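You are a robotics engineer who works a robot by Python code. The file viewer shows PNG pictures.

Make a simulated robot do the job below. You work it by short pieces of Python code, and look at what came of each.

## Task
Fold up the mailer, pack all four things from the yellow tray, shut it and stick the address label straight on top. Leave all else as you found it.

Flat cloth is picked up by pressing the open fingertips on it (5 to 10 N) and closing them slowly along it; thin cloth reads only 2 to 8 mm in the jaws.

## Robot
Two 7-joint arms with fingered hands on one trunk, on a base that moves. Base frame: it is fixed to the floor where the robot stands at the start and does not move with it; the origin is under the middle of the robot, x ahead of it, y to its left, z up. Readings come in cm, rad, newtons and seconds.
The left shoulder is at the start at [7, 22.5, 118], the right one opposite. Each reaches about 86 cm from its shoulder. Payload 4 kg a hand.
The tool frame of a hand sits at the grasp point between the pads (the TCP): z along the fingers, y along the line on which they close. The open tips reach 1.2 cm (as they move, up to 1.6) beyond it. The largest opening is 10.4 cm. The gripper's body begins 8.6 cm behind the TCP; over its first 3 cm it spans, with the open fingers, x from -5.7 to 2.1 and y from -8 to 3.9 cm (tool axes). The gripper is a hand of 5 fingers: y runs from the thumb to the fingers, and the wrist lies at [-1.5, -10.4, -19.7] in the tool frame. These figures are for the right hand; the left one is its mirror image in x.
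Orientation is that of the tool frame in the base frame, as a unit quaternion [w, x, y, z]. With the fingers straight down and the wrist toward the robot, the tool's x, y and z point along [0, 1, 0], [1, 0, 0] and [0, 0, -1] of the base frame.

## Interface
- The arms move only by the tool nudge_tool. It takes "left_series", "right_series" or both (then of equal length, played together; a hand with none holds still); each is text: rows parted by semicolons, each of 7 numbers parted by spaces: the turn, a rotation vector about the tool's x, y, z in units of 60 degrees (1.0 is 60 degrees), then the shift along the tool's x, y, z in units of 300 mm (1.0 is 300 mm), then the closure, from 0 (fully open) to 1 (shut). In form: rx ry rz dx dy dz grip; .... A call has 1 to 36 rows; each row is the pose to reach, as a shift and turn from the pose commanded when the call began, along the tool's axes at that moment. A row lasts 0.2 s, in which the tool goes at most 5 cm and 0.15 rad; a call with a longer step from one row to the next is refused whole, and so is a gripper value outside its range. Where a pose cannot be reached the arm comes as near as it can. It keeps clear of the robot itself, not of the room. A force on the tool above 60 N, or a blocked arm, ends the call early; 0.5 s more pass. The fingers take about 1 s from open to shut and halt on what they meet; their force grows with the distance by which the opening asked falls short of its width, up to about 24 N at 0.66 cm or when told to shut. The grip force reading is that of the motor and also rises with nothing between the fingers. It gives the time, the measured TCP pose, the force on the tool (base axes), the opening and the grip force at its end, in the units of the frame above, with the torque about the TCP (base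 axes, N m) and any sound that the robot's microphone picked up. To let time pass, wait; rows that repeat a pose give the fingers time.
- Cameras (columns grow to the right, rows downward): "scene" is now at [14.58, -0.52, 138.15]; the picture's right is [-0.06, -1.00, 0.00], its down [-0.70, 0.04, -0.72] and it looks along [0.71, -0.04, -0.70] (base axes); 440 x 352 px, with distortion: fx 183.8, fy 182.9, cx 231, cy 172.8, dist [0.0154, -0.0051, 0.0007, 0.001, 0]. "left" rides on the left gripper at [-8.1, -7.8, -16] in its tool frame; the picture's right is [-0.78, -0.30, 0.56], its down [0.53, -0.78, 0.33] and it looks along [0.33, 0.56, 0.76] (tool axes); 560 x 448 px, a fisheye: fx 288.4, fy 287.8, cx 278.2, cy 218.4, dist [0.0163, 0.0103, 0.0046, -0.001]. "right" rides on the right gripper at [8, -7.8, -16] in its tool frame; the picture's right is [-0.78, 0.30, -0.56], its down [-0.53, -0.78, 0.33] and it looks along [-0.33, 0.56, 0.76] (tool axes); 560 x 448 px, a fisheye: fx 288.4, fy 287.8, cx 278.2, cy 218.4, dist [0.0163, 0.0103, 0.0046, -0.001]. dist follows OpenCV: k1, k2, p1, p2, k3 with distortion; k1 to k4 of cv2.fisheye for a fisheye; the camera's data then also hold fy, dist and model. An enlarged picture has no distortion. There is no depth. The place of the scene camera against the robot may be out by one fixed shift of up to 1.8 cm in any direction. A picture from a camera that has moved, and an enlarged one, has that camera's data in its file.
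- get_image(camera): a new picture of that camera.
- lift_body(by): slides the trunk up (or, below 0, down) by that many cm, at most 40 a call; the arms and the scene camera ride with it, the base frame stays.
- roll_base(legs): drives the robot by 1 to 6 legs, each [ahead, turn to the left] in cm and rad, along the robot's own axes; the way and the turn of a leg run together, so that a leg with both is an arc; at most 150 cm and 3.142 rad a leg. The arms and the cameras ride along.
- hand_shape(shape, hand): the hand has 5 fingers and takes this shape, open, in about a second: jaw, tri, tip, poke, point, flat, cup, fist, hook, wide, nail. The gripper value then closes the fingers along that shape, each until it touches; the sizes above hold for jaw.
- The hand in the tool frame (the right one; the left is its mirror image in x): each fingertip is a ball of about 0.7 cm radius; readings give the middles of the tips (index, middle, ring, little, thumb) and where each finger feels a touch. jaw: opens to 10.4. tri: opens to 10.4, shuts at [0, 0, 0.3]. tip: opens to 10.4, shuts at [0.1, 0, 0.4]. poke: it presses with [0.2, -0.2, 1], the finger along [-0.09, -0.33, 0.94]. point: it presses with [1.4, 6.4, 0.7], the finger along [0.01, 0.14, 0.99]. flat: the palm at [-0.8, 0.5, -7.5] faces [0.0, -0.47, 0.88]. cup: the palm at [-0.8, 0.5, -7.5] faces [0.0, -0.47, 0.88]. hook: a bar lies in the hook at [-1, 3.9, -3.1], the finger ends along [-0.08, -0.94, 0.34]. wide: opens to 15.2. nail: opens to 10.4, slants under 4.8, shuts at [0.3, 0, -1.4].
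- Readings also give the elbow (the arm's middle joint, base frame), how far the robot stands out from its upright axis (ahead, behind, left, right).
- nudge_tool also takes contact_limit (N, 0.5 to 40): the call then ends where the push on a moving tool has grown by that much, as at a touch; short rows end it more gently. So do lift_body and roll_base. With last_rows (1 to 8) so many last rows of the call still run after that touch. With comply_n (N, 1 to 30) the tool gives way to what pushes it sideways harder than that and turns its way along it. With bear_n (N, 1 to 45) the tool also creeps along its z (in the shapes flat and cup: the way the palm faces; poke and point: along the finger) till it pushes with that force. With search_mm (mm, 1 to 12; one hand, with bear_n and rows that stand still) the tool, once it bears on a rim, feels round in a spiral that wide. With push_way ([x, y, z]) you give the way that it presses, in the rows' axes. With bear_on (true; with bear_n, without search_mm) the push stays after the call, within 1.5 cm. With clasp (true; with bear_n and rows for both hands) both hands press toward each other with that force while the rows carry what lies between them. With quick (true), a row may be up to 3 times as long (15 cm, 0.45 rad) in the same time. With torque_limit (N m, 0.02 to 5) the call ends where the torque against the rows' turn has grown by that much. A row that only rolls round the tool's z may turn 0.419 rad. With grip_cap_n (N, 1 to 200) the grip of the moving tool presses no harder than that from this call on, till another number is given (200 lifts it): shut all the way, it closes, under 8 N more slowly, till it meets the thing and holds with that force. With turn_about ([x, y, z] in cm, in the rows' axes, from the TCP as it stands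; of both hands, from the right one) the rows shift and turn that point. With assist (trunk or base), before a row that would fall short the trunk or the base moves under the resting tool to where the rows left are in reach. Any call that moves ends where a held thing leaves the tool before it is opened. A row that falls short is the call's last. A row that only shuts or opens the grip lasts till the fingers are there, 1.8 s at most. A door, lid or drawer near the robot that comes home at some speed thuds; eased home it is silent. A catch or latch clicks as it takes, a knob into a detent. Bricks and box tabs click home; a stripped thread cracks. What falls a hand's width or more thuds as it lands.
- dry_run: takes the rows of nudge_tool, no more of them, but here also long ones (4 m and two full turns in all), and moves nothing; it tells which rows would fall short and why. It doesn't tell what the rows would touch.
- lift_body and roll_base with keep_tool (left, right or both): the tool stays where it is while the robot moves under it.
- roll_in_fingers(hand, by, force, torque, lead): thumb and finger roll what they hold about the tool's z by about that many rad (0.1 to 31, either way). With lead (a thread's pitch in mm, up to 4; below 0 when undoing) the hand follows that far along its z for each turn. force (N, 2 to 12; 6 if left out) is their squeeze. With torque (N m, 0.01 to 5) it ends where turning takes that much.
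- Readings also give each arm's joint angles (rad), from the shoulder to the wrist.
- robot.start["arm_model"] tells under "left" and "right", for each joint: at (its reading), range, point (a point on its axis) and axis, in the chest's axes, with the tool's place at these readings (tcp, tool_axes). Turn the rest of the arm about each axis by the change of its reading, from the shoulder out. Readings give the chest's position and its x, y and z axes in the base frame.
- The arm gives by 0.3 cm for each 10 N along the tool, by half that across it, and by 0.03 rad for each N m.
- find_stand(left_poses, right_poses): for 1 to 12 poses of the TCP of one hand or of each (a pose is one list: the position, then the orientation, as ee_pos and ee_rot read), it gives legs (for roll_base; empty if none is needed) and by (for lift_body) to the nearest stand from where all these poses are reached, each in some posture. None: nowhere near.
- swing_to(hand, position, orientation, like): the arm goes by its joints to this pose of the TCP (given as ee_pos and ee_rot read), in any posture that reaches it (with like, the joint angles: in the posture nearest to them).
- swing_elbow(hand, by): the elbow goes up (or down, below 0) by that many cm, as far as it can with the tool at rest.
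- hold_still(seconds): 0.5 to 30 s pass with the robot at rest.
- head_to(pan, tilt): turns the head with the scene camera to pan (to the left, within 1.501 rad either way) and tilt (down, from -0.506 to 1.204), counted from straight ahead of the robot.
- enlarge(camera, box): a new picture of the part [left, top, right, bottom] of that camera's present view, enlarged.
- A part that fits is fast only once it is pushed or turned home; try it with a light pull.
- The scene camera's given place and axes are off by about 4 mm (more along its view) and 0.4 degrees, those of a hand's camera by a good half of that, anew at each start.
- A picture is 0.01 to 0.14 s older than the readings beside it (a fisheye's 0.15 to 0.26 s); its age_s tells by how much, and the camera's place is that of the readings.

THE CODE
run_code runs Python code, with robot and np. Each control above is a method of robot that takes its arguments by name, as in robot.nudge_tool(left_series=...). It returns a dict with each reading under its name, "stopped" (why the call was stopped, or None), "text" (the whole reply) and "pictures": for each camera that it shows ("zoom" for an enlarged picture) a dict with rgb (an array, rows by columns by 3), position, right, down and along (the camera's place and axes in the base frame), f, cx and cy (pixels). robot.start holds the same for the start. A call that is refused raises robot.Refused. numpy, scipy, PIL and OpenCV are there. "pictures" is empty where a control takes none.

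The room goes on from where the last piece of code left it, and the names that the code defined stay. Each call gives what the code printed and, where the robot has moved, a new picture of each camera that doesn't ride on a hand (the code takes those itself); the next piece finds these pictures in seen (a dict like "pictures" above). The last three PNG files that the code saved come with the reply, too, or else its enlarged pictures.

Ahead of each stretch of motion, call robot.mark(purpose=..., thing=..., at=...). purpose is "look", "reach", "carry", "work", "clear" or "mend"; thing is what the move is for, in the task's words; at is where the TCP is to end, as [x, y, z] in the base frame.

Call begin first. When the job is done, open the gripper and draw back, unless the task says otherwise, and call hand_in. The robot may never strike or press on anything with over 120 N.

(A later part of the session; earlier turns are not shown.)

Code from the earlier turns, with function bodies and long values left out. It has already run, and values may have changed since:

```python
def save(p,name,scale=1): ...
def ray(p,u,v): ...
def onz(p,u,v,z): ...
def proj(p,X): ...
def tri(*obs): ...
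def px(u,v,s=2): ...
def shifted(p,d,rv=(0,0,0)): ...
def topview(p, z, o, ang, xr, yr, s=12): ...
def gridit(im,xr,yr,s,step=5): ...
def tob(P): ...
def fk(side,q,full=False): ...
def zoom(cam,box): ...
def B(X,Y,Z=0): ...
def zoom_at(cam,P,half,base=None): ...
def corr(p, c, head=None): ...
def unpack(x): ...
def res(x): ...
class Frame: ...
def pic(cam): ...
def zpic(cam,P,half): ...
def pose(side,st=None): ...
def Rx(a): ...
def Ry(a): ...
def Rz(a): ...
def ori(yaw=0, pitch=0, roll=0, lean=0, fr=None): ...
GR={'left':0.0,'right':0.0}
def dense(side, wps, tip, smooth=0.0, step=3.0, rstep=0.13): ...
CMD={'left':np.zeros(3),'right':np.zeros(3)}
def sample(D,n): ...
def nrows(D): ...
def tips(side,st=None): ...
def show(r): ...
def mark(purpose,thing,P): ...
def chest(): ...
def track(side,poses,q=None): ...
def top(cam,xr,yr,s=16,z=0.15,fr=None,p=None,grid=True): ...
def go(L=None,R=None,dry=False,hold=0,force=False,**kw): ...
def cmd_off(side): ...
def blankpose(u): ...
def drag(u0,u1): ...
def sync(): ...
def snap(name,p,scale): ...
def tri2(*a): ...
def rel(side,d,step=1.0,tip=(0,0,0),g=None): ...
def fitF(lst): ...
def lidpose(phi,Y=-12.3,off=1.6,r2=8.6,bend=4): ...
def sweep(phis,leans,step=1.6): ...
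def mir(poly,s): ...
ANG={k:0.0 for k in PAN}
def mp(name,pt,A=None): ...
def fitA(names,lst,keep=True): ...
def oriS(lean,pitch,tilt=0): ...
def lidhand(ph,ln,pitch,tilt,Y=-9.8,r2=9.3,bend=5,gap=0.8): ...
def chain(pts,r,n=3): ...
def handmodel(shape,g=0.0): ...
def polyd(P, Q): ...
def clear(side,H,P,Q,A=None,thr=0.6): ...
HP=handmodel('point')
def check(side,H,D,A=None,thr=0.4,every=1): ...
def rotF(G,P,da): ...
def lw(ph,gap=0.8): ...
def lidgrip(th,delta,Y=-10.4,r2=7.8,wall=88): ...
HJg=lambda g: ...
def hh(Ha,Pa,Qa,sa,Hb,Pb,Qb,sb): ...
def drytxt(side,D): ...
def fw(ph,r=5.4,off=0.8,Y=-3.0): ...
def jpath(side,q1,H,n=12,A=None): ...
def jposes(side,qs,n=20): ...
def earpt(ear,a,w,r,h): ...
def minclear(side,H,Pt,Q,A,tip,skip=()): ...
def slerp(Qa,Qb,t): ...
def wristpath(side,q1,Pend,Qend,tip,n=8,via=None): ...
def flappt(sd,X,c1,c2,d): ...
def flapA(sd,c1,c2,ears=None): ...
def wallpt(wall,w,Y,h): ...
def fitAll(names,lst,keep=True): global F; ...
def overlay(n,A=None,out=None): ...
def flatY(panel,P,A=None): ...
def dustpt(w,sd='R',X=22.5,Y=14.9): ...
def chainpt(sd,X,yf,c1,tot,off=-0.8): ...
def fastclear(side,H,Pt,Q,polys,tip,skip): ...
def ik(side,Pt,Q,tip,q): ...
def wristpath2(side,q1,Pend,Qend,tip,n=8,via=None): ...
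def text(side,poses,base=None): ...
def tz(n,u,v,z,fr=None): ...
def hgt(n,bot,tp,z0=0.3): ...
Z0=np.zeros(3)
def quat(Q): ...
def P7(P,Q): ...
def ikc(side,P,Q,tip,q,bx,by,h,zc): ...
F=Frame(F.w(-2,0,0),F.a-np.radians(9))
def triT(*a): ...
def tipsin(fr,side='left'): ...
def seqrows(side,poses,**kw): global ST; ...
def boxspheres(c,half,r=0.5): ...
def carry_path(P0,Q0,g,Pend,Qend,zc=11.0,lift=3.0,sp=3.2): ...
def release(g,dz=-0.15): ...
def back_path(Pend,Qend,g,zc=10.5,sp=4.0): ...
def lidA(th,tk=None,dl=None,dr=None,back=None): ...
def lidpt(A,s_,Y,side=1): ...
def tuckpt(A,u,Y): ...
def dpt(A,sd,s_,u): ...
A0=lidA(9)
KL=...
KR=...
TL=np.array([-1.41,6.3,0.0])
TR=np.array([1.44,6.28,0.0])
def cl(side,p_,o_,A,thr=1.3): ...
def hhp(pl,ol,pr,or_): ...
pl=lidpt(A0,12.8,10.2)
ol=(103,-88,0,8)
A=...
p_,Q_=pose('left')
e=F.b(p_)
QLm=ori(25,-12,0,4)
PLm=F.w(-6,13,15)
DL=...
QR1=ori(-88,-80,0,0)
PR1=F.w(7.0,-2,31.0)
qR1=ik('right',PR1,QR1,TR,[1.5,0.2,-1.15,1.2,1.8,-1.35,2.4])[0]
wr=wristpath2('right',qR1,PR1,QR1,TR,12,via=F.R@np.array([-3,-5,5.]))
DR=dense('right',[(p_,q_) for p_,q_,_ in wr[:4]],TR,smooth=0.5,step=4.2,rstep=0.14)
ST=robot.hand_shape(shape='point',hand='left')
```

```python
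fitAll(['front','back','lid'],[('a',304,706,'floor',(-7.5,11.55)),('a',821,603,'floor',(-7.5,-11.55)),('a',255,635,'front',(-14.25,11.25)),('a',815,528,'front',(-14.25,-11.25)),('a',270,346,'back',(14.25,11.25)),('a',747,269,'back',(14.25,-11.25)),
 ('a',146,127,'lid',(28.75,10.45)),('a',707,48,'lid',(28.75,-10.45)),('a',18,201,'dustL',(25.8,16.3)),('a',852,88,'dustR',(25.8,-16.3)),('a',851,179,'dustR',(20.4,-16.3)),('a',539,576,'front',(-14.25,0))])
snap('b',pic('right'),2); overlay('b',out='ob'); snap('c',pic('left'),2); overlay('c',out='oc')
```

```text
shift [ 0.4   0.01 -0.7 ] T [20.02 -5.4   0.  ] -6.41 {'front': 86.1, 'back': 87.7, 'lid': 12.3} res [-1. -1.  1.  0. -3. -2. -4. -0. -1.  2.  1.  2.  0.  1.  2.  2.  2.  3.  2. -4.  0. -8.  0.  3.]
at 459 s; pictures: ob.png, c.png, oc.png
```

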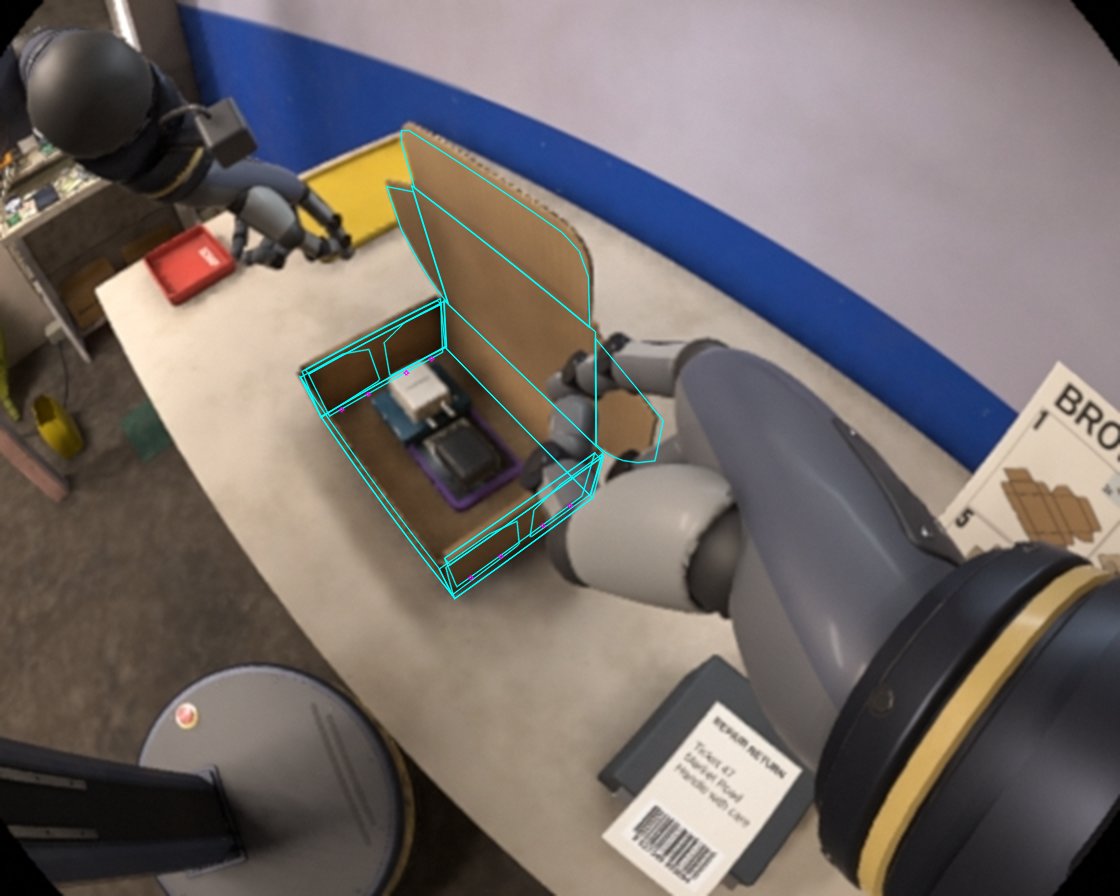

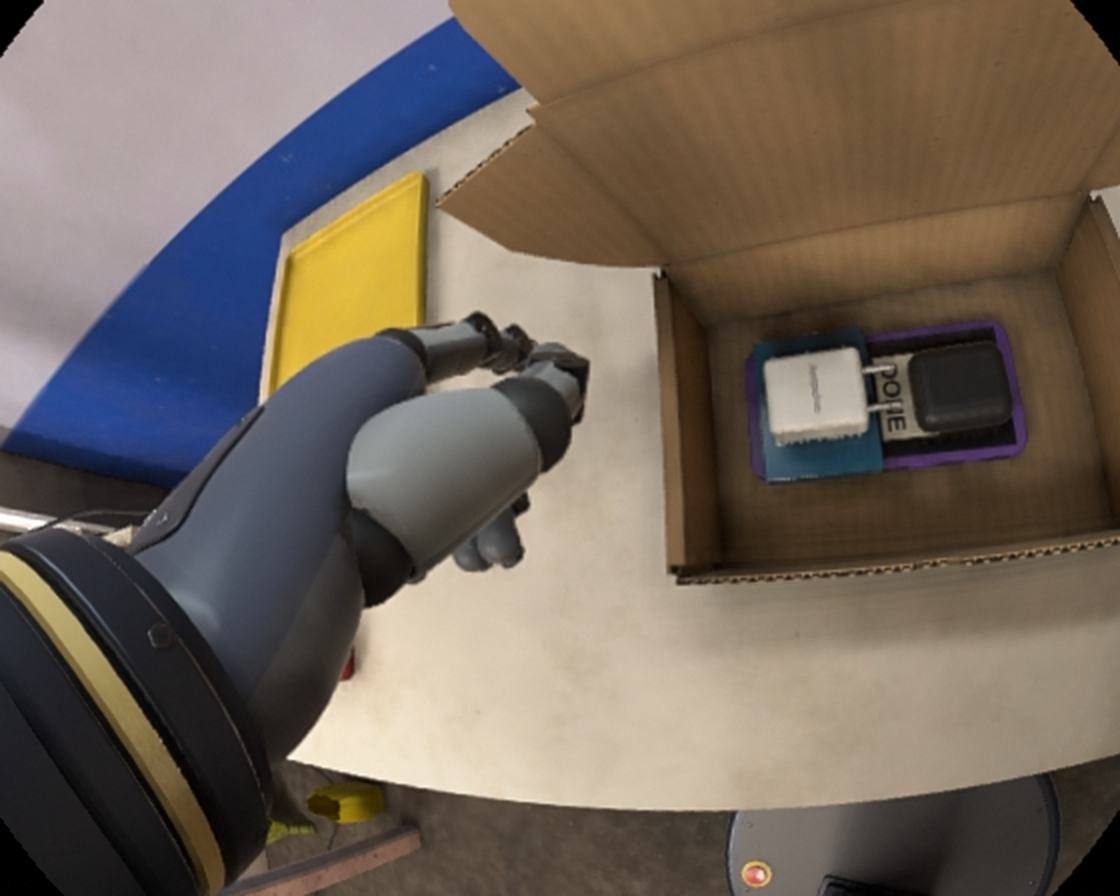

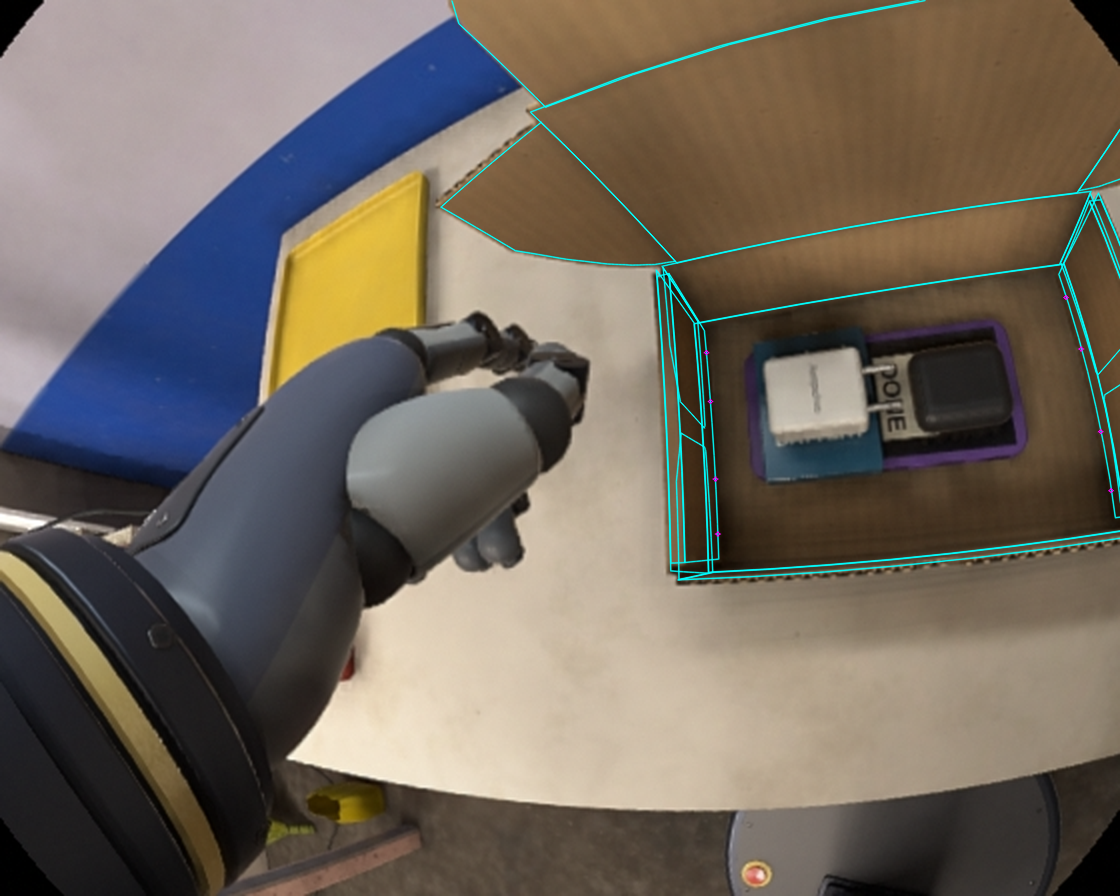

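```python
print(ST['left_fingertips'],ST['right_fingertips'])
A0=lidA(10)
pl=lidpt(A0,12.8,10.1); ol=(103,-88,0,8); QL=ori(*ol)
qL1=ik('left',F.w(pl+[-2.5,1,0]),QL,TL,[1.06,1.44,-0.96,1.98,2.1,-0.92,2.44])[0]; print(qL1)
wl=wristpath2('left',qL1,F.w(pl+[-2.5,1,0]),QL,TL,8,via=F.R@np.array([-1.5,2,0.]))
DL=dense('left',[(p_,q_) for p_,q_,_ in wl]+[(F.w(pl+[-0.15,0,0]),QL,None,0.8)],TL,smooth=0.4,step=4.2,rstep=0.14)
pr=tuckpt(A0,4.7,8.0); QR=ori(-88,-80,0,0)
DR=dense('right',[(p_,q_) for p_,q_,_ in wr[4:]]+[(F.w(pr+[1.6,-1.5,2.6]),QR,None,3),(F.w(pr+[0.9,0,0.1]),QR,None,1.2)],TR,smooth=0.4,step=4.2,rstep=0.14)
print('L');check('left',HP,DL,A0,1.0); print('R');check('right',HP,DR,A0,1.0)
ps=go(L=DL,R=DR,dry=True)
print([hh(HP,a[0],a[1],'left',HP,b[0],b[1],'right')[0] for a,b in zip(ps['left'],ps['right'])])
```

```text
[[-1.37, 6.57, -0.14], [1.06, -0.77, -5.22], [2.5, -0.86, -5.72], [3.66, -0.98, -6.12], [-1.83, 3.33, -2.85]] [[1.44, 6.23, 0.0], [-0.94, -0.67, -5.66], [-2.5, -1.04, -6.34], [-3.71, -0.94, -6.69], [1.69, 3.21, -2.73]]
[ 1.    1.57 -0.96  2.1   2.13 -0.81  2.27]
L
 row 16 [('idx', 'lid', 0.5), ('idx', 'dustL', 0.5)]
 row 17 [('idx', 'lid', 0.2), ('idx', 'dustL', 0.2)]
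R
 row 21 [('idx', 'tuck', 0.9)]
22 rows: every row is in reach
  end left q [ 1.28  1.49 -1.24  2.03  2.09 -0.83  2.3 ] elb [-28.69  48.03  33.9 ] wr [-4.92 28.09 35.59] maxerr 3.8428474007872526e-14
  end right q [ 1.69 -0.08 -1.37  0.97  2.09 -1.25  2.34] elb [-18.01 -29.61  38.97] wr [ 3.82 -8.61 45.88] maxerr 5.880787539512812e-14
[19.1, 20.0, 21.0, 21.9, 22.9, 23.7, 24.5, 24.6, 23.6, 22.6, 21.5, 20.3, 19.2, 18.1, 17.0, 15.3, 12.5, 9.5, 6.9, 5.3, 3.9, 3.2]
at 459 s; pictures: scene
```

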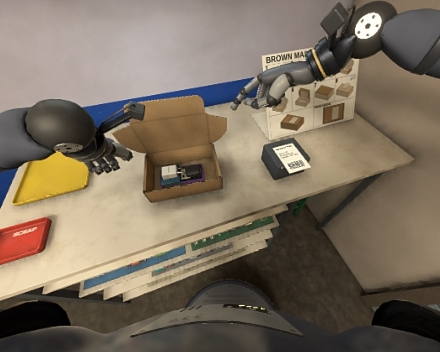

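```python
mark('reach','mailer, tuck flap',F.w(pr)-QR@TR)
go(L=DL,R=DR); sync(); print(ST['left_fingertips'][0],ST['right_fingertips'][0],CMD,pl,pr)
snap('a',zpic('scene',F.w(3,4,17),75),2.5); overlay('a',out='o'); snap('c',pic('left'),2); overlay('c',out='oc')
```

```text
t 464.2 stopped: None
  left tcp [ 2.53  9.74 25.23] idx [ 4.62 10.27 19.13] thumb [ 4.05 12.85 22.44] F [ 0.04  0.3  -0.2 ] w 9.6 gf 0.0 q [1.25, 1.484, -1.201, 2.025, 2.091, -0.829, 2.304] elb [-28.46  47.93  33.54]
  right tcp [ 4.73  9.19 32.16] idx [ 6.18  8.19 26.01] thumb [ 6.53  6.02 29.45] F [-0.55 -0.33 -0.5 ] w 9.57 gf 0.0 q [1.798, -0.066, -1.569, 0.963, 2.325, -1.169, 2.269] elb [-18.53 -29.67  41.82]
  * left joints allow a turn about the tool's z of : [0.698, -1.396]
  * right joints allow a turn about the tool's z of : [0.524, -1.047]
[-1.33, 6.33, -0.03] [1.44, 6.23, 0.0] {'left': array([-0.11, -0.17,  0.11]), 'right': array([0., 0., 0.])} [ 4.71 10.1  19.33] [ 5.28  8.   25.88]
at 464 s; pictures: scene, o.png, c.png, oc.png
```

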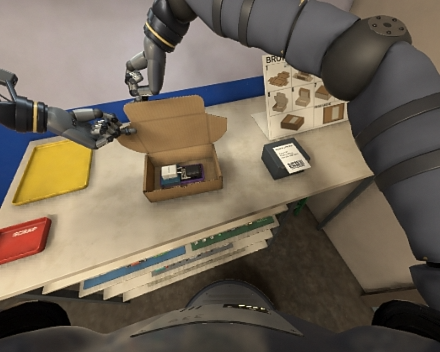

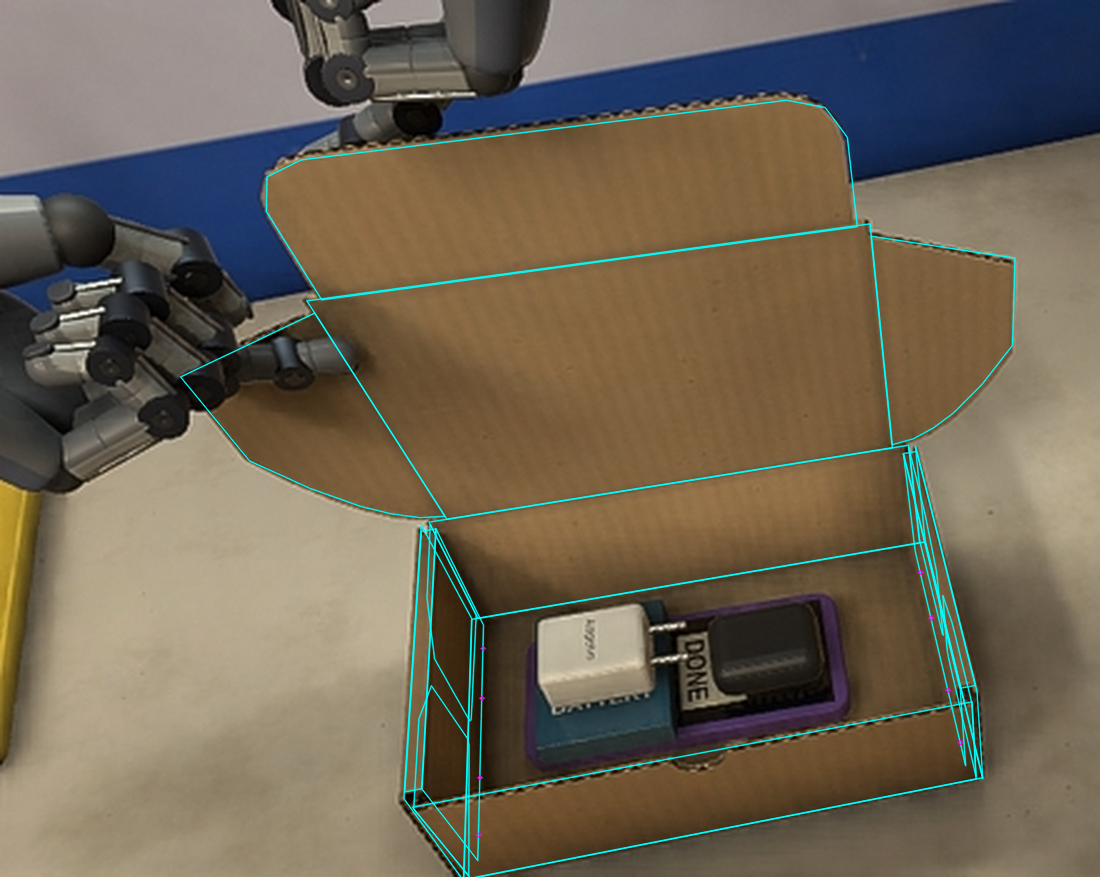

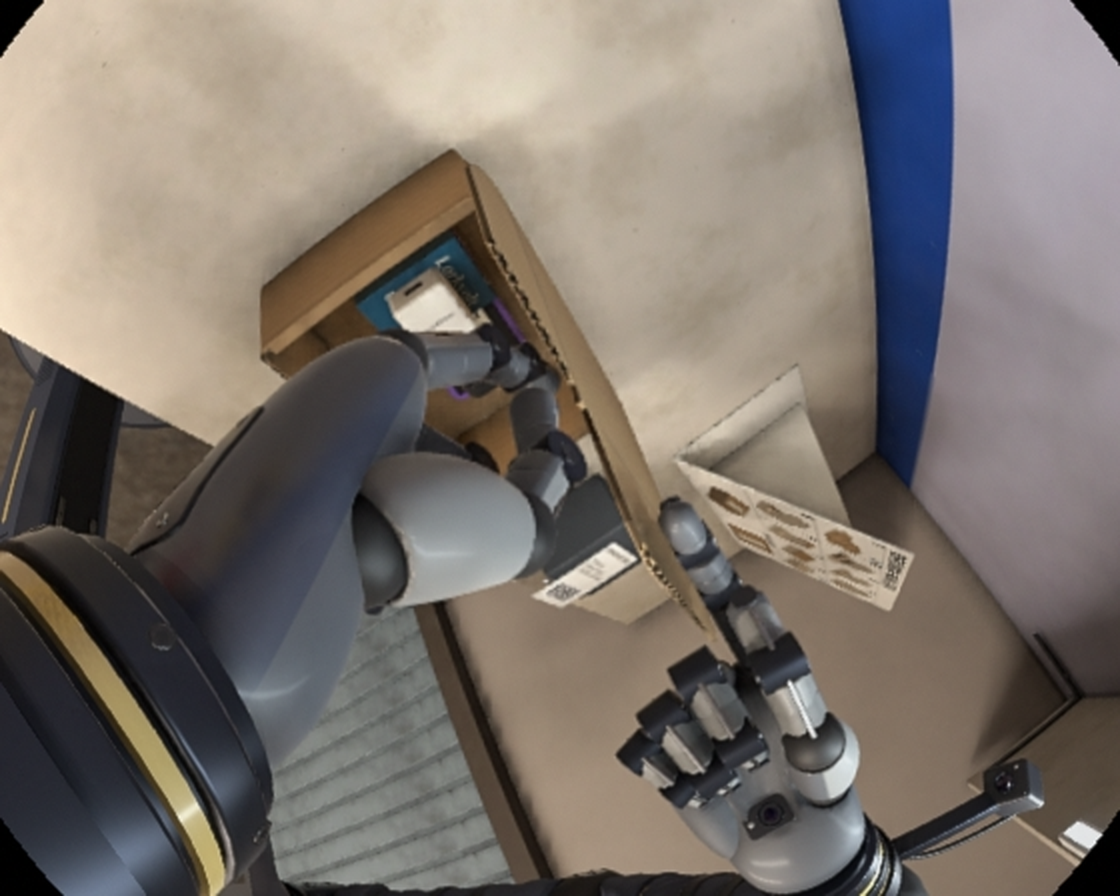

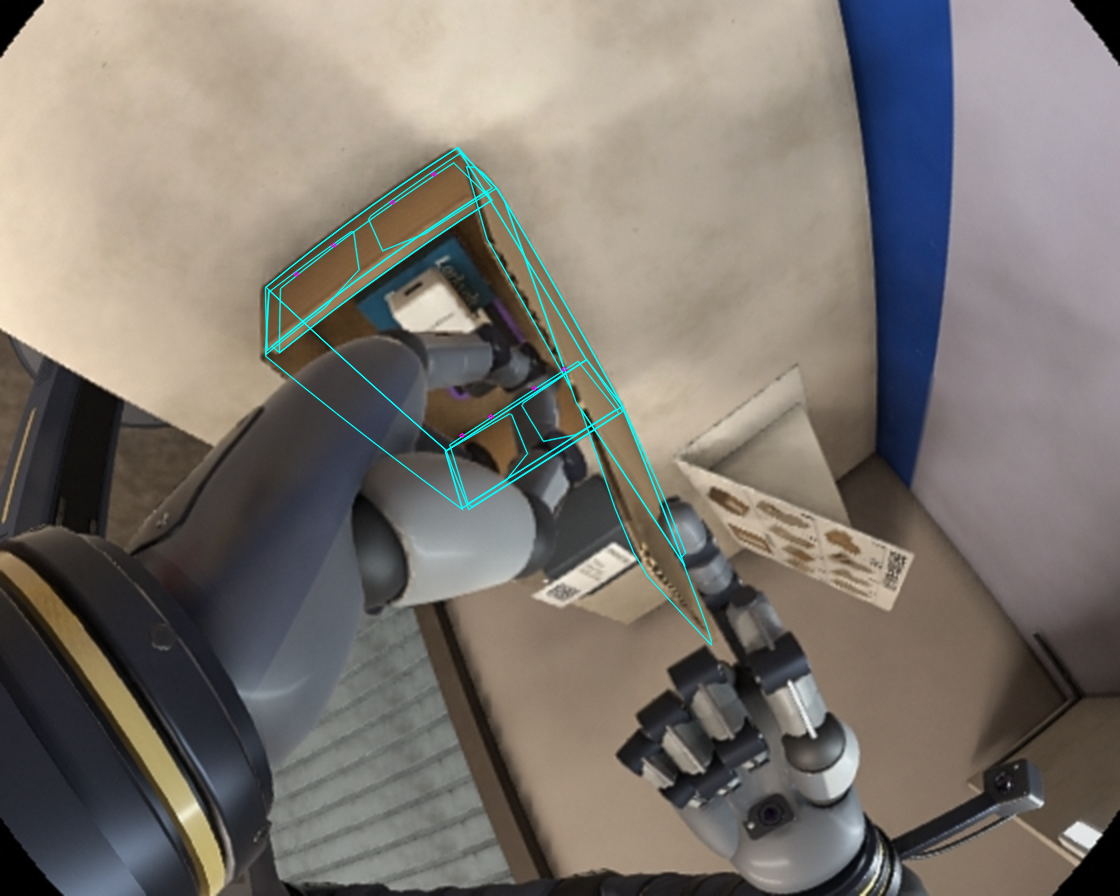

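```python
wp=[(F.w(tuckpt(lidA(10.5,tk=tk),4.6,8.2)),QR,None,0.9) for tk in (0,12,25,38,51,64,77,90,102)]
DR=dense('right',wp,TR)
mark('work','mailer, crease the tuck flap',wp[-1][0]-QR@TR)
go(R=DR,contact_limit=12)
A=lidA(10.5,tk=102)
snap('a',zpic('scene',F.w(3,4,14),75),2.5); overlay('a',A,out='o'); snap('c',pic('left'),2); overlay('c',A,out='oc')
```

```text
t 468.5 stopped: None
  left tcp [ 2.51  9.63 25.25] idx [ 4.69 10.11 19.35] thumb [ 4.01 12.75 22.46] F [0.76 1.22 0.3 ] w 9.6 gf 0.2 q [1.246, 1.485, -1.204, 2.026, 2.091, -0.822, 2.299] elb [-28.66  48.12  33.79]
  right tcp [-0.95  9.07 26.37] idx [ 0.59  7.85 20.04] thumb [ 0.87  5.88 23.7 ] F [ 1.5  -0.89  0.8 ] w 0.0 gf 0.0 q [1.754, 0.079, -1.648, 1.363, 2.224, -0.935, 2.424] elb [-18.72 -34.65  40.45]
  * right_touch : [[1.11, 7.18, 0.36], None, None, None, None]
  * right joints allow a turn about the tool's z of : [1.222, -0.698]
at 469 s; pictures: scene, o.png, c.png, oc.png
```

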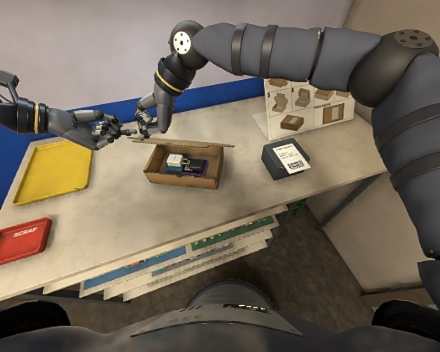

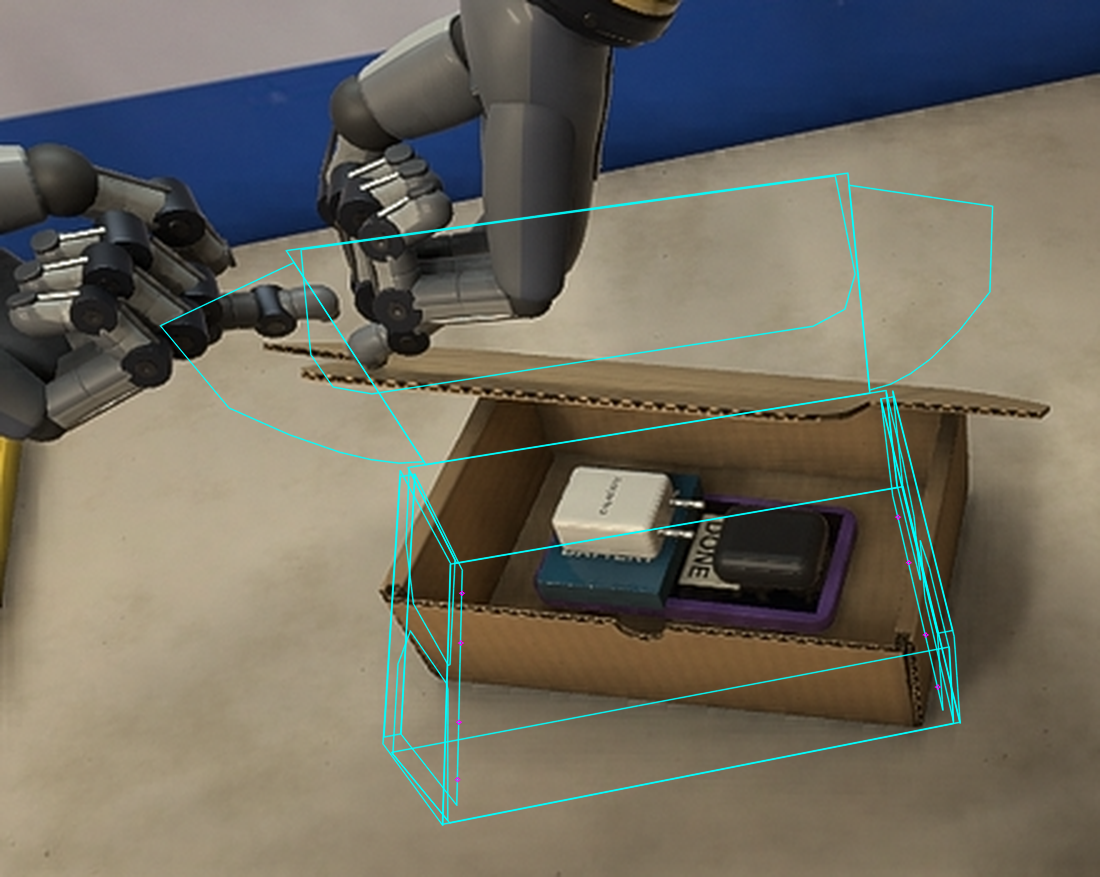

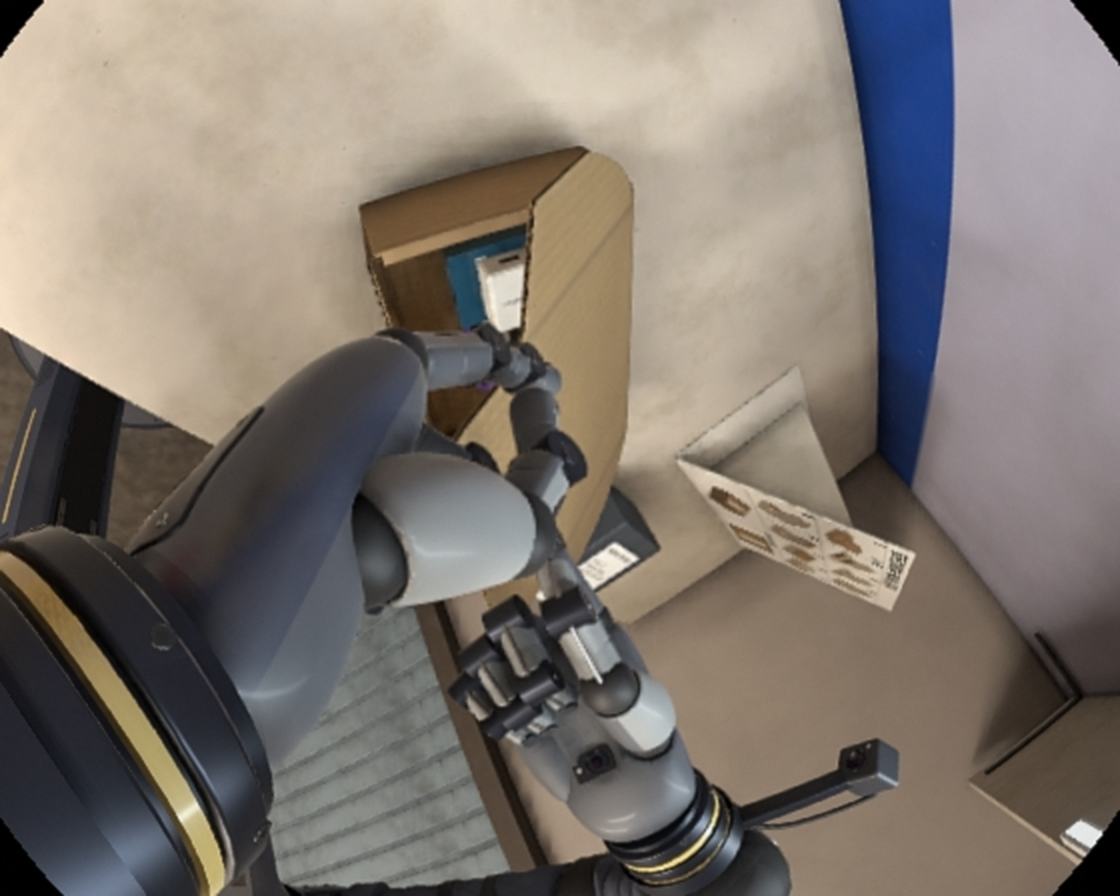

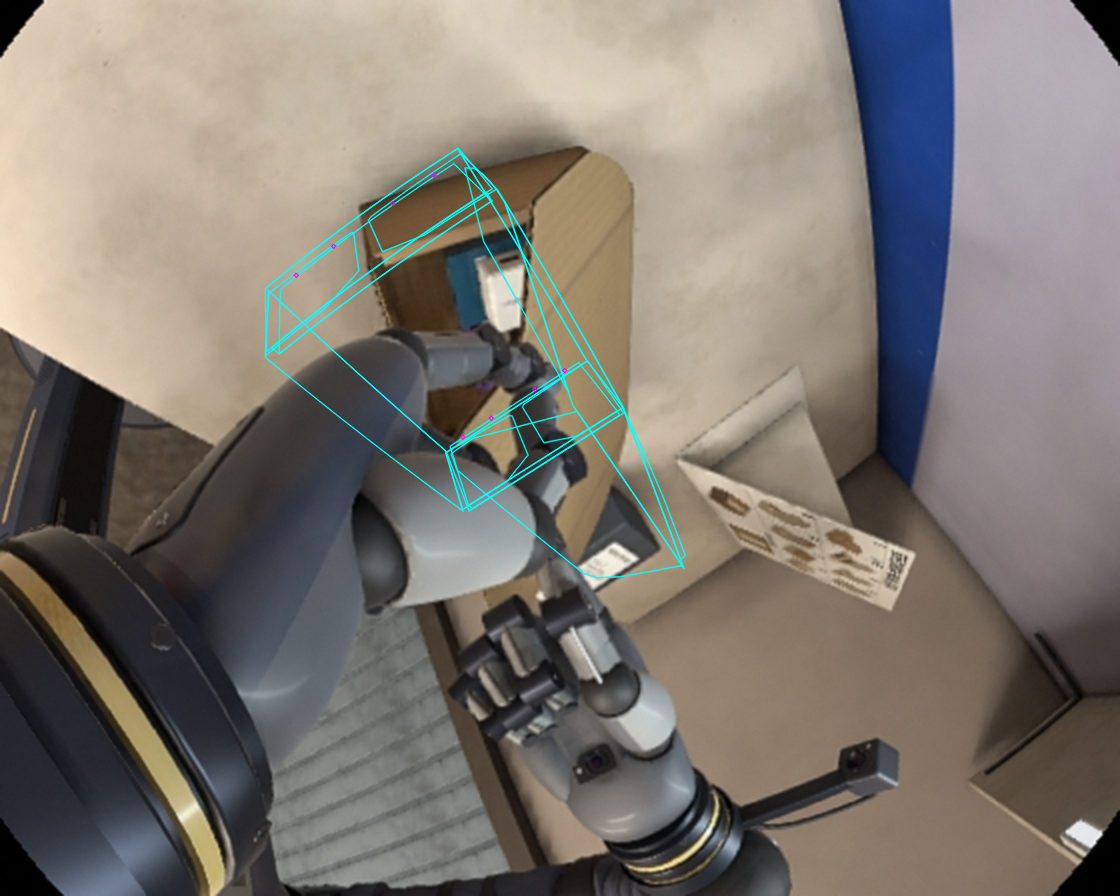

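```python
Fold=F
F=Frame(F.w(4,-3,0),F.a-np.radians(20)); ANG['lid']=55; ANG['tuck']=0
fitAll(['front','back','lid','tuck'],[('a',443,679,'floor',(-7.5,11.55)),('a',921,724,'floor',(-7.5,-11.55)),('a',393,601,'front',(-14.25,11.25)),('a',911,655,'front',(-14.25,-11.25)),('a',640,617,'front',(-14.25,0)),
 ('a',263,346,'dustL',(25.8,16.3)),('a',1047,413,'dustR',(25.8,-16.3)),('a',553,452,'floor',(7.4,10.8)),('a',302,373,'tuck',(34.4,9.3)),('a',820,416,'tuck',(34.9,-8)),
 ('c',534,203,'dustL',(25.8,16.3)),('c',361,208,'floor',(-7.5,11.55)),('c',581,148,'floor',(7.5,11.55)),('c',577,156,'dustL',(20.4,16.3))][:-1])
overlay('a',out='o'); overlay('c',out='oc'); snap('b',pic('right'),2); overlay('b',out='ob'); show(ST)
```

```text
shift [-0.81  1.13  0.85] T [23.44 -7.45  0.  ] -25.56 {'front': 85.7, 'back': 88.3, 'lid': 50.6, 'tuck': 2.6} res [  0.   1.   7.  -1.  -2.   2.  -1.  -8.   7.   8.   8.   3.   2.  -6.   4.  -0.   8.   2. -31.  -3.  -2.   2.  -2.   4.  -0.   1.]
t 468.5 stopped: None
  left tcp [-4.76 10.3  25.25] idx [-2.86 11.47 19.35] thumb [-4.36 13.73 22.46] F [0.32 1.4  0.3 ] w 9.6 gf 0.2 q [1.246, 1.485, -1.204, 2.026, 2.091, -0.822, 2.299] elb [-46.83  36.44  33.79]
  right tcp [-7.84  8.64 26.37] idx [-5.99  7.99 20.04] thumb [-5.08  6.22 23.7 ] F [ 1.71 -0.35  0.8 ] w 0.0 gf 0.0 q [1.754, 0.079, -1.648, 1.363, 2.224, -0.935, 2.424] elb [-10.29 -38.49  40.45]
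  * right_touch : [[1.11, 7.18, 0.36], None, None, None, None]
  * right joints allow a turn about the tool's z of : [1.222, -0.698]
at 469 s; pictures: oc.png, b.png, ob.png
```

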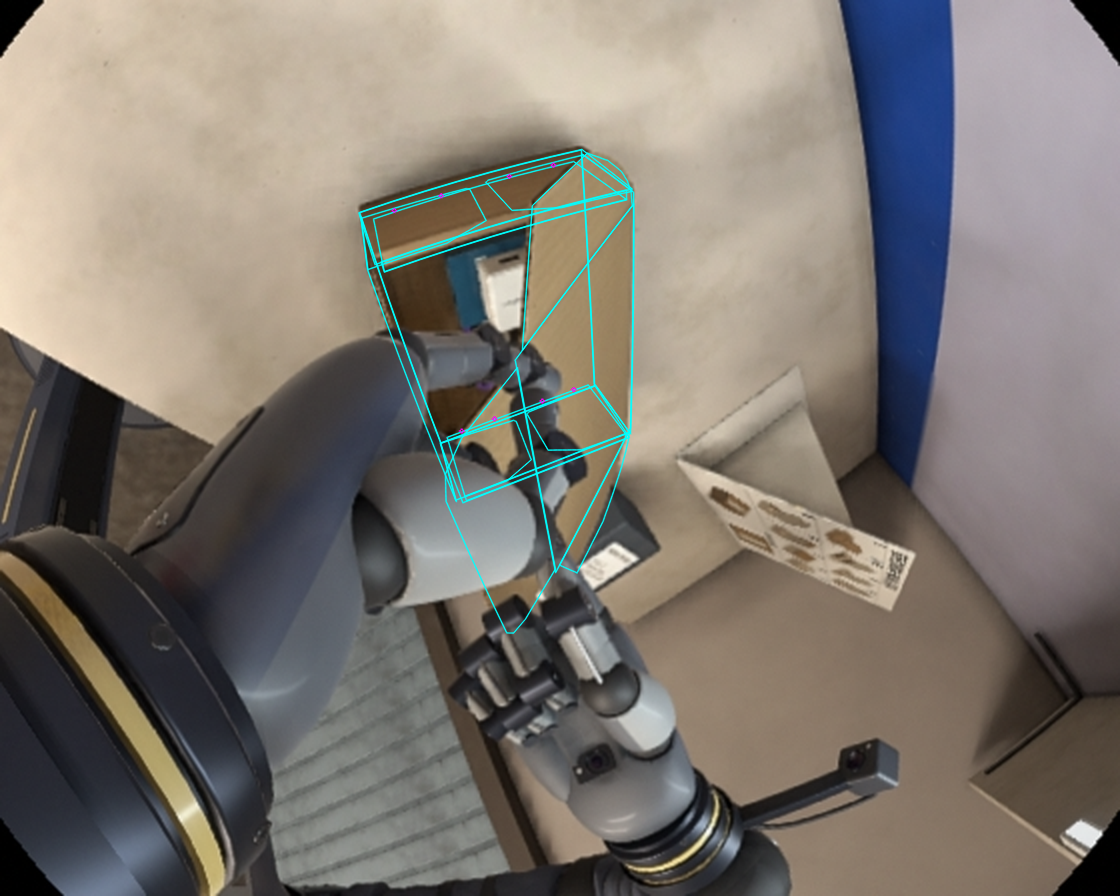

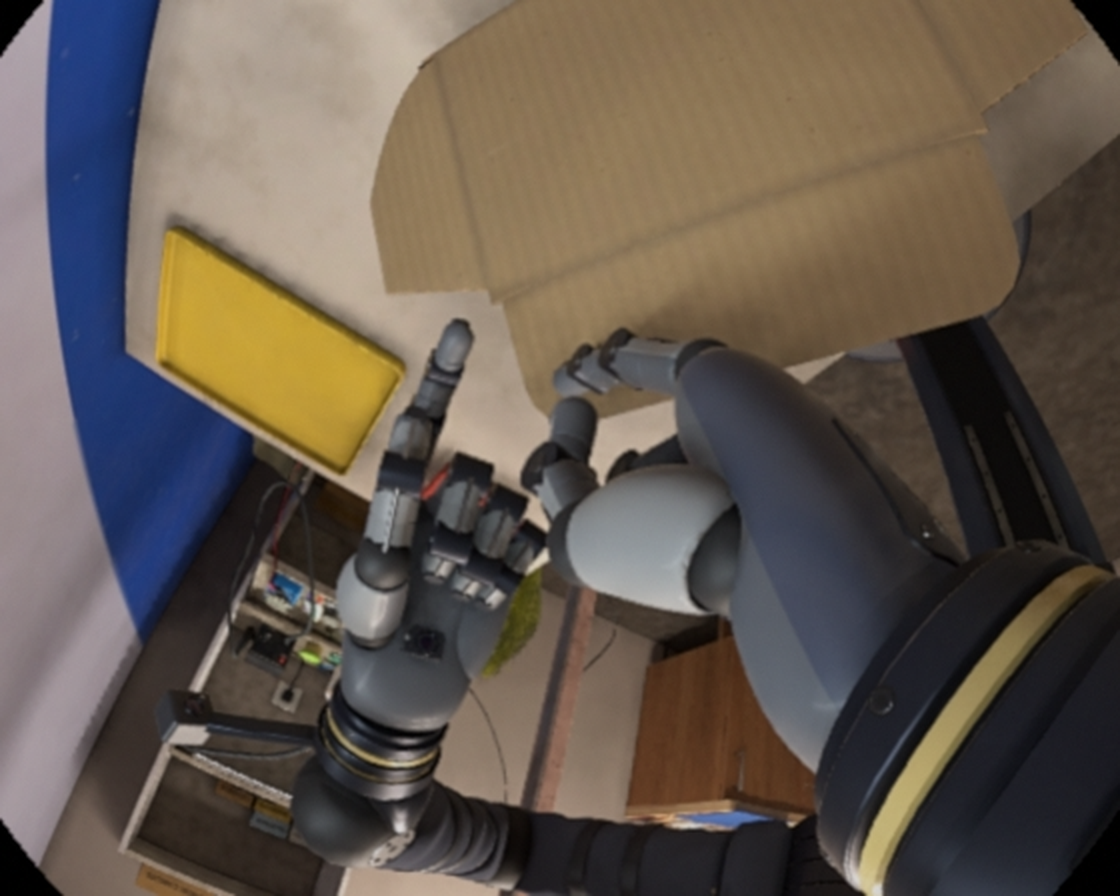

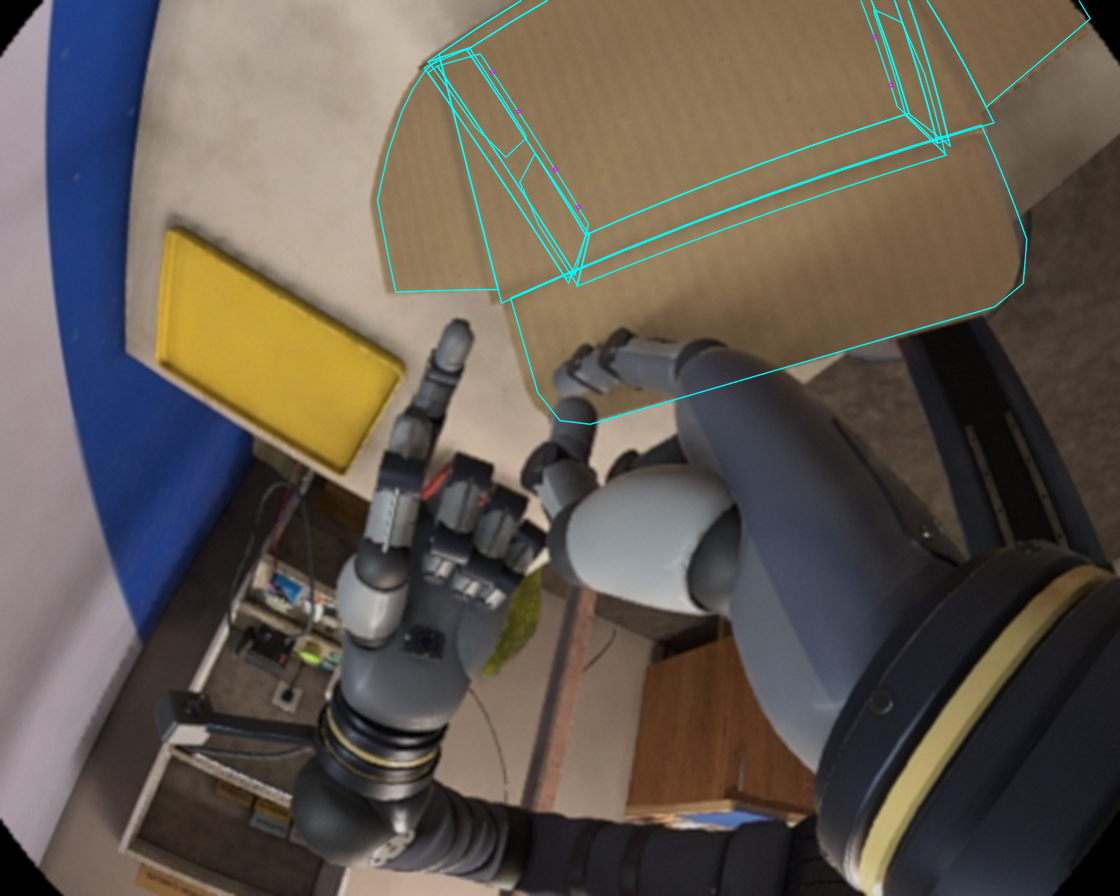

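```python
sync(); print(CMD)
QLw=ori(88,-82,0,3)
DL=dense('left',[(F.w(-6.0,15,17.5),ori(105,-86,0,6),None,2.5),(F.w(-6.0,12.5,10.5),QLw,None,2.5),(F.w(-4.2,10.4,8.5),QLw,None,1.2)],TL,smooth=0.4)
A49=dict(ANG); A25=lidA(25,tk=0)
print('L49');check('left',HP,DL,A49,1.0); print('L25');check('left',HP,DL,A25,1.0)
Qr=pose('right')[1]
arc=[(F.w(tuckpt(lidA(th,tk=0),u_,8.0-dy)),Qr,None,1.6) for th,u_,dy in((42,4.7,0),(34,4.8,0.3),(26,5.0,0.8),(21,6.5,1.5))]
QRg=ori(0,38,0,0); PRg=F.w(-7.5,-1,31.5)     # TCP
qR1=ik('right',PRg,QRg,Z0,[1.3,0.5,-1.2,1.7,1.4,-0.9,0.8])[0]; print(qR1)
PRt=PRg+QRg@TR
DR=dense('right',arc+[(F.w(1.5,3.5,33),slerp(Qr,QRg,0.3),None,3.5),(F.w(-0.5,1,36),slerp(Qr,QRg,0.7),None,3.5),(PRt,QRg,None,3.5)],TR,smooth=0.4,rstep=0.14)
print('R25');check('right',HP,DR,A25,1.0)
ps=go(L=DL,R=DR,dry=True)
print([hh(HP,a[0],a[1],'left',HP,b[0],b[1],'right')[0] for a,b in zip(ps['left'],ps['right'])])
print([a[0].round(1) for a in track('right',ps['right'])][::3])
```

```text
{'left': array([0., 0., 0.]), 'right': array([0., 0., 0.])}
L49
 row 9 [('idx', 'outL', 0.9), ('idx', 'stripL', 0.9), ('idx', 'inL', 0.9)]
L25
 row 9 [('idx', 'outL', 0.9), ('idx', 'stripL', 0.9), ('idx', 'inL', 0.9)]
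[ 2.04 -0.2  -1.68  1.83  0.83 -1.93  2.01]
R25
 row 1 [('palm', 'tuck', 0.7), ('idx', 'tuck', 0.6)]
 row 2 [('idx', 'tuck', -0.4), ('thumb', 'tuck', 0.4)]
 row 3 [('idx', 'tuck', -0.9), ('thumb', 'tuck', 0.8)]
 row 4 [('idx', 'tuck', -0.7)]
 row 5 [('idx', 'tuck', 0.4)]
24 rows: every row is in reach
  end left q [ 1.05  1.16 -1.09  1.59  2.13 -1.37  1.71] elb [-37.88  34.22  28.09] wr [-7.51 27.7  27.67] maxerr 5.783398860650275e-14
  end right q [ 2.34 -0.26 -1.86  1.83  1.1  -1.67  2.2 ] elb [-21.52 -28.6   56.21] wr [-27.87  -2.5   40.61] maxerr 5.372011175085889e-14
[3.3, 3.9, 5.2, 6.6, 8.2, 9.9, 11.4, 12.6, 13.9, 15.3, 16.7, 18.0, 18.7, 19.3, 19.9, 20.5, 20.8, 20.9, 20.7, 20.4, 20.1, 19.9, 19.7, 19.7]
[array([ 1.7,  0.1, -1.6,  1.3,  2.2, -1. ,  2.4]), array([ 1.7,  0. , -1.5,  1.2,  2.2, -1.1,  2.3]), array([ 1.7,  0. , -1.4,  1. ,  2.2, -1.3,  2.3]), array([ 1.9, -0.1, -1.4,  1. ,  2. , -1.4,  2.2]), array([ 2.1, -0.1, -1.5,  1.1,  1.8, -1.5,  2.2]), array([ 2.2, -0.1, -1.6,  1.3,  1.7, -1.5,  2.1]), array([ 2.3, -0.2, -1.7,  1.5,  1.5, -1.6,  2.1]), array([ 2.3, -0.2, -1.8,  1.7,  1.2, -1.6,  2.2])]
at 469 s; pictures: scene
```

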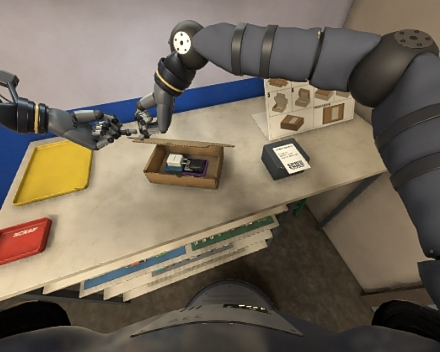

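```python
def tuckmid(A,u,Y): return mp('tuck',(28.7+u,Y,0),A)
pp=[(25,0,45),(15,8,52),(5,25,57),(-5,50,58),(-12,75,58),(-15,100,60)]
def dustframe(th,sd,psi,beta):
    # hand axes for a pinch on a dust flap turned psi, fingers on the outer face; beta=90 is from the top
    A=lidA(th,dl=psi,dr=psi); s_=1 if sd=='L' else -1
    o_=mp('dust'+sd,(22,s_*12,0),A); es=mp('dust'+sd,(23,s_*12,0),A)-o_; eu=mp('dust'+sd,(22,s_*13,0),A)-o_; en=mp('dust'+sd,(22,s_*12,-1),A)-o_
    z_=-eu*np.cos(np.radians(beta))-es*np.sin(np.radians(beta)); return F.R@np.array([np.cross(en,z_),en,z_]).T
def dustmid(th,sd,phi,s_,u): return mp('dust'+sd,(14.25+s_,(1 if sd=='L' else -1)*(10.45+u),0),lidA(th,dl=phi,dr=phi))
for st_ in((-32.35,-2.62,-19.4,119.2),(-32.35,-2.62,-19.4,131),(-32.35,-2.62,-10,131)):
    print(st_)
    print('   pre',*ikc('right',F.w(-7,-4,30.5),ori(0,42,12),Z0,[1.5,0.3,-1.3,1.7,1.4,-1.0,1.5],*st_))
    for th,ph,p_ in pp[::5]:
        print('   tuck',th,ph,*ikc('right',F.w(tuckmid(lidA(th,tk=ph),3.4,-3)),ori(0,p_,12),Z0,[1.5,0.3,-1.3,1.7,1.4,-1.0,1.5],*st_))
    for th,psi,ph in((10,0,0),(10,55,45),(10,60,100),(45,60,100)):
        for side,sd in(('left','L'),('right','R')):
            print('   dust',th,psi,side,*ikc(side,F.w(dustmid(th,sd,ph,9.5,3.5)),dustframe(th,sd,psi,55),Z0,[1.3,0.6,-1.3,1.7,1.4,-1.0,1.0],*st_))
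```

```text
(-32.35, -2.62, -19.4, 119.2)
   pre [ 1.92 -0.01 -1.68  2.09  0.55 -1.92  2.08] 0.0 [ -3. -34.  45.]
   tuck 25 0 [ 1.69  0.02 -1.83  1.92  0.22 -1.77  2.03] 0.0 [ -2. -36.  38.]
   tuck -15 100 [ 1.56  0.04 -1.96  1.67 -0.16 -1.64  2.05] 0.0 [ -2. -37.  33.]
   dust 10 0 left [ 1.08  1.14 -1.06  1.61  1.73 -0.69  0.3 ] 0.0 [ 5. 39. 28.]
   dust 10 0 right [ 1.12  0.6  -1.17  1.94  0.55 -1.1   1.59] 0.0 [-15. -51.  22.]
   dust 10 55 left [ 0.97  1.1  -1.08  2.14  0.37 -1.24  2.17] 0.0 [ 4. 39. 26.]
   dust 10 55 right [ 1.32  0.19 -1.52  1.87  0.33 -2.01  2.68] 0.0 [ -5. -41.  26.]
   dust 10 60 left [ 0.97  1.   -1.1   2.19  0.3  -1.45  2.27] 0.0 [ 6. 36. 24.]
   dust 10 60 right [ 1.48  0.05 -1.68  1.75  0.57 -2.01  2.93] 0.0 [ -2. -37.  31.]
   dust 45 60 left [-0.18 -0.3   0.23  2.15  0.31 -0.34  0.6 ] 0.0 [-25.   9.   3.]
   dust 45 60 right [ 0.76  0.03 -1.56  1.67 -0.87 -2.01  2.63] 0.0 [-12. -33.  10.]
(-32.35, -2.62, -19.4, 131)
   pre [ 1.66 -0.07 -1.91  2.06  0.27 -1.96  2.19] 0.0 [ -1. -33.  48.]
   tuck 25 0 [ 1.45 -0.02 -2.    1.79 -0.01 -1.75  2.14] 0.0 [ -2. -35.  41.]
   tuck -15 100 [ 1.38 -0.05 -2.14  1.46 -0.28 -1.63  2.24] 0.0 [ -2. -34.  39.]
   dust 10 0 left [ 0.8   1.04 -0.98  1.49  1.77 -0.54  0.07] 0.0 [ 4. 38. 34.]
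   dust 10 0 right [ 0.82  0.55 -1.14  1.82  0.29 -0.91  1.55] 0.0 [-18. -48.  27.]
   dust 10 55 left [ 0.63  1.   -1.01  1.99  0.06 -1.08  2.25] 0.0 [ 2. 38. 31.]
   dust 10 55 right [ 0.97  0.19 -1.49  1.73 -0.03 -1.86  2.62] 0.0 [ -9. -39.  28.]
   dust 10 60 left [ 0.68  0.93 -1.1   2.04 -0.   -1.27  2.36] 0.0 [ 3. 35. 30.]
   dust 10 60 right [ 1.01  0.05 -1.54  1.6   0.03 -1.94  2.73] 0.0 [ -7. -35.  28.]
   dust 45 60 left [-0.06  0.63 -0.62  1.8  -1.32 -0.86  3.  ] 0.0 [-12.  34.  19.]
   dust 45 60 right [ 0.71 -0.02 -1.75  1.32 -0.76 -1.95  3.  ] 0.0 [-12. -31.  21.]
(-32.35, -2.62, -10, 131)
   pre [ 1.84 -0.01 -2.05  2.17  0.49 -2.01  2.46] 0.0 [  3. -30.  54.]
   tuck 25 0 [ 1.45  0.15 -2.01  1.92 -0.01 -1.87  2.17] 0.0 [  2. -35.  41.]
   tuck -15 100 [ 1.38  0.14 -2.14  1.61 -0.29 -1.75  2.24] 0.0 [  2. -35.  39.]
   dust 10 0 left [ 0.92  0.76 -1.01  1.33  1.69 -0.65  0.03] 0.0 [ 2. 36. 32.]
   dust 10 0 right [ 0.72  0.77 -1.06  1.96  0.24 -0.94  1.67] 0.0 [-16. -50.  28.]
   dust 10 55 left [ 0.69  0.74 -1.01  1.86  0.08 -1.06  2.05] 0.0 [-1. 36. 27.]
   dust 10 55 right [ 0.92  0.37 -1.43  1.87 -0.04 -1.95  2.66] 0.0 [ -6. -40.  27.]
   dust 10 60 left [ 0.74  0.69 -1.11  1.91 -0.   -1.24  2.2 ] 0.0 [ 0. 34. 27.]
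   dust 10 60 right [ 0.76  0.2  -1.25  1.75 -0.26 -2.01  2.53] 0.0 [ -7. -34.  23.]
   dust 45 60 left [ 0.21  0.6  -0.92  1.7  -1.25 -0.89  3.  ] 0.0 [-12.  34.  19.]
   dust 45 60 right [ 0.62  0.14 -1.6   1.45 -0.86 -2.01  2.95] 0.0 [-11. -32.  19.]
at 469 s; pictures: none, as the robot has not moved
```

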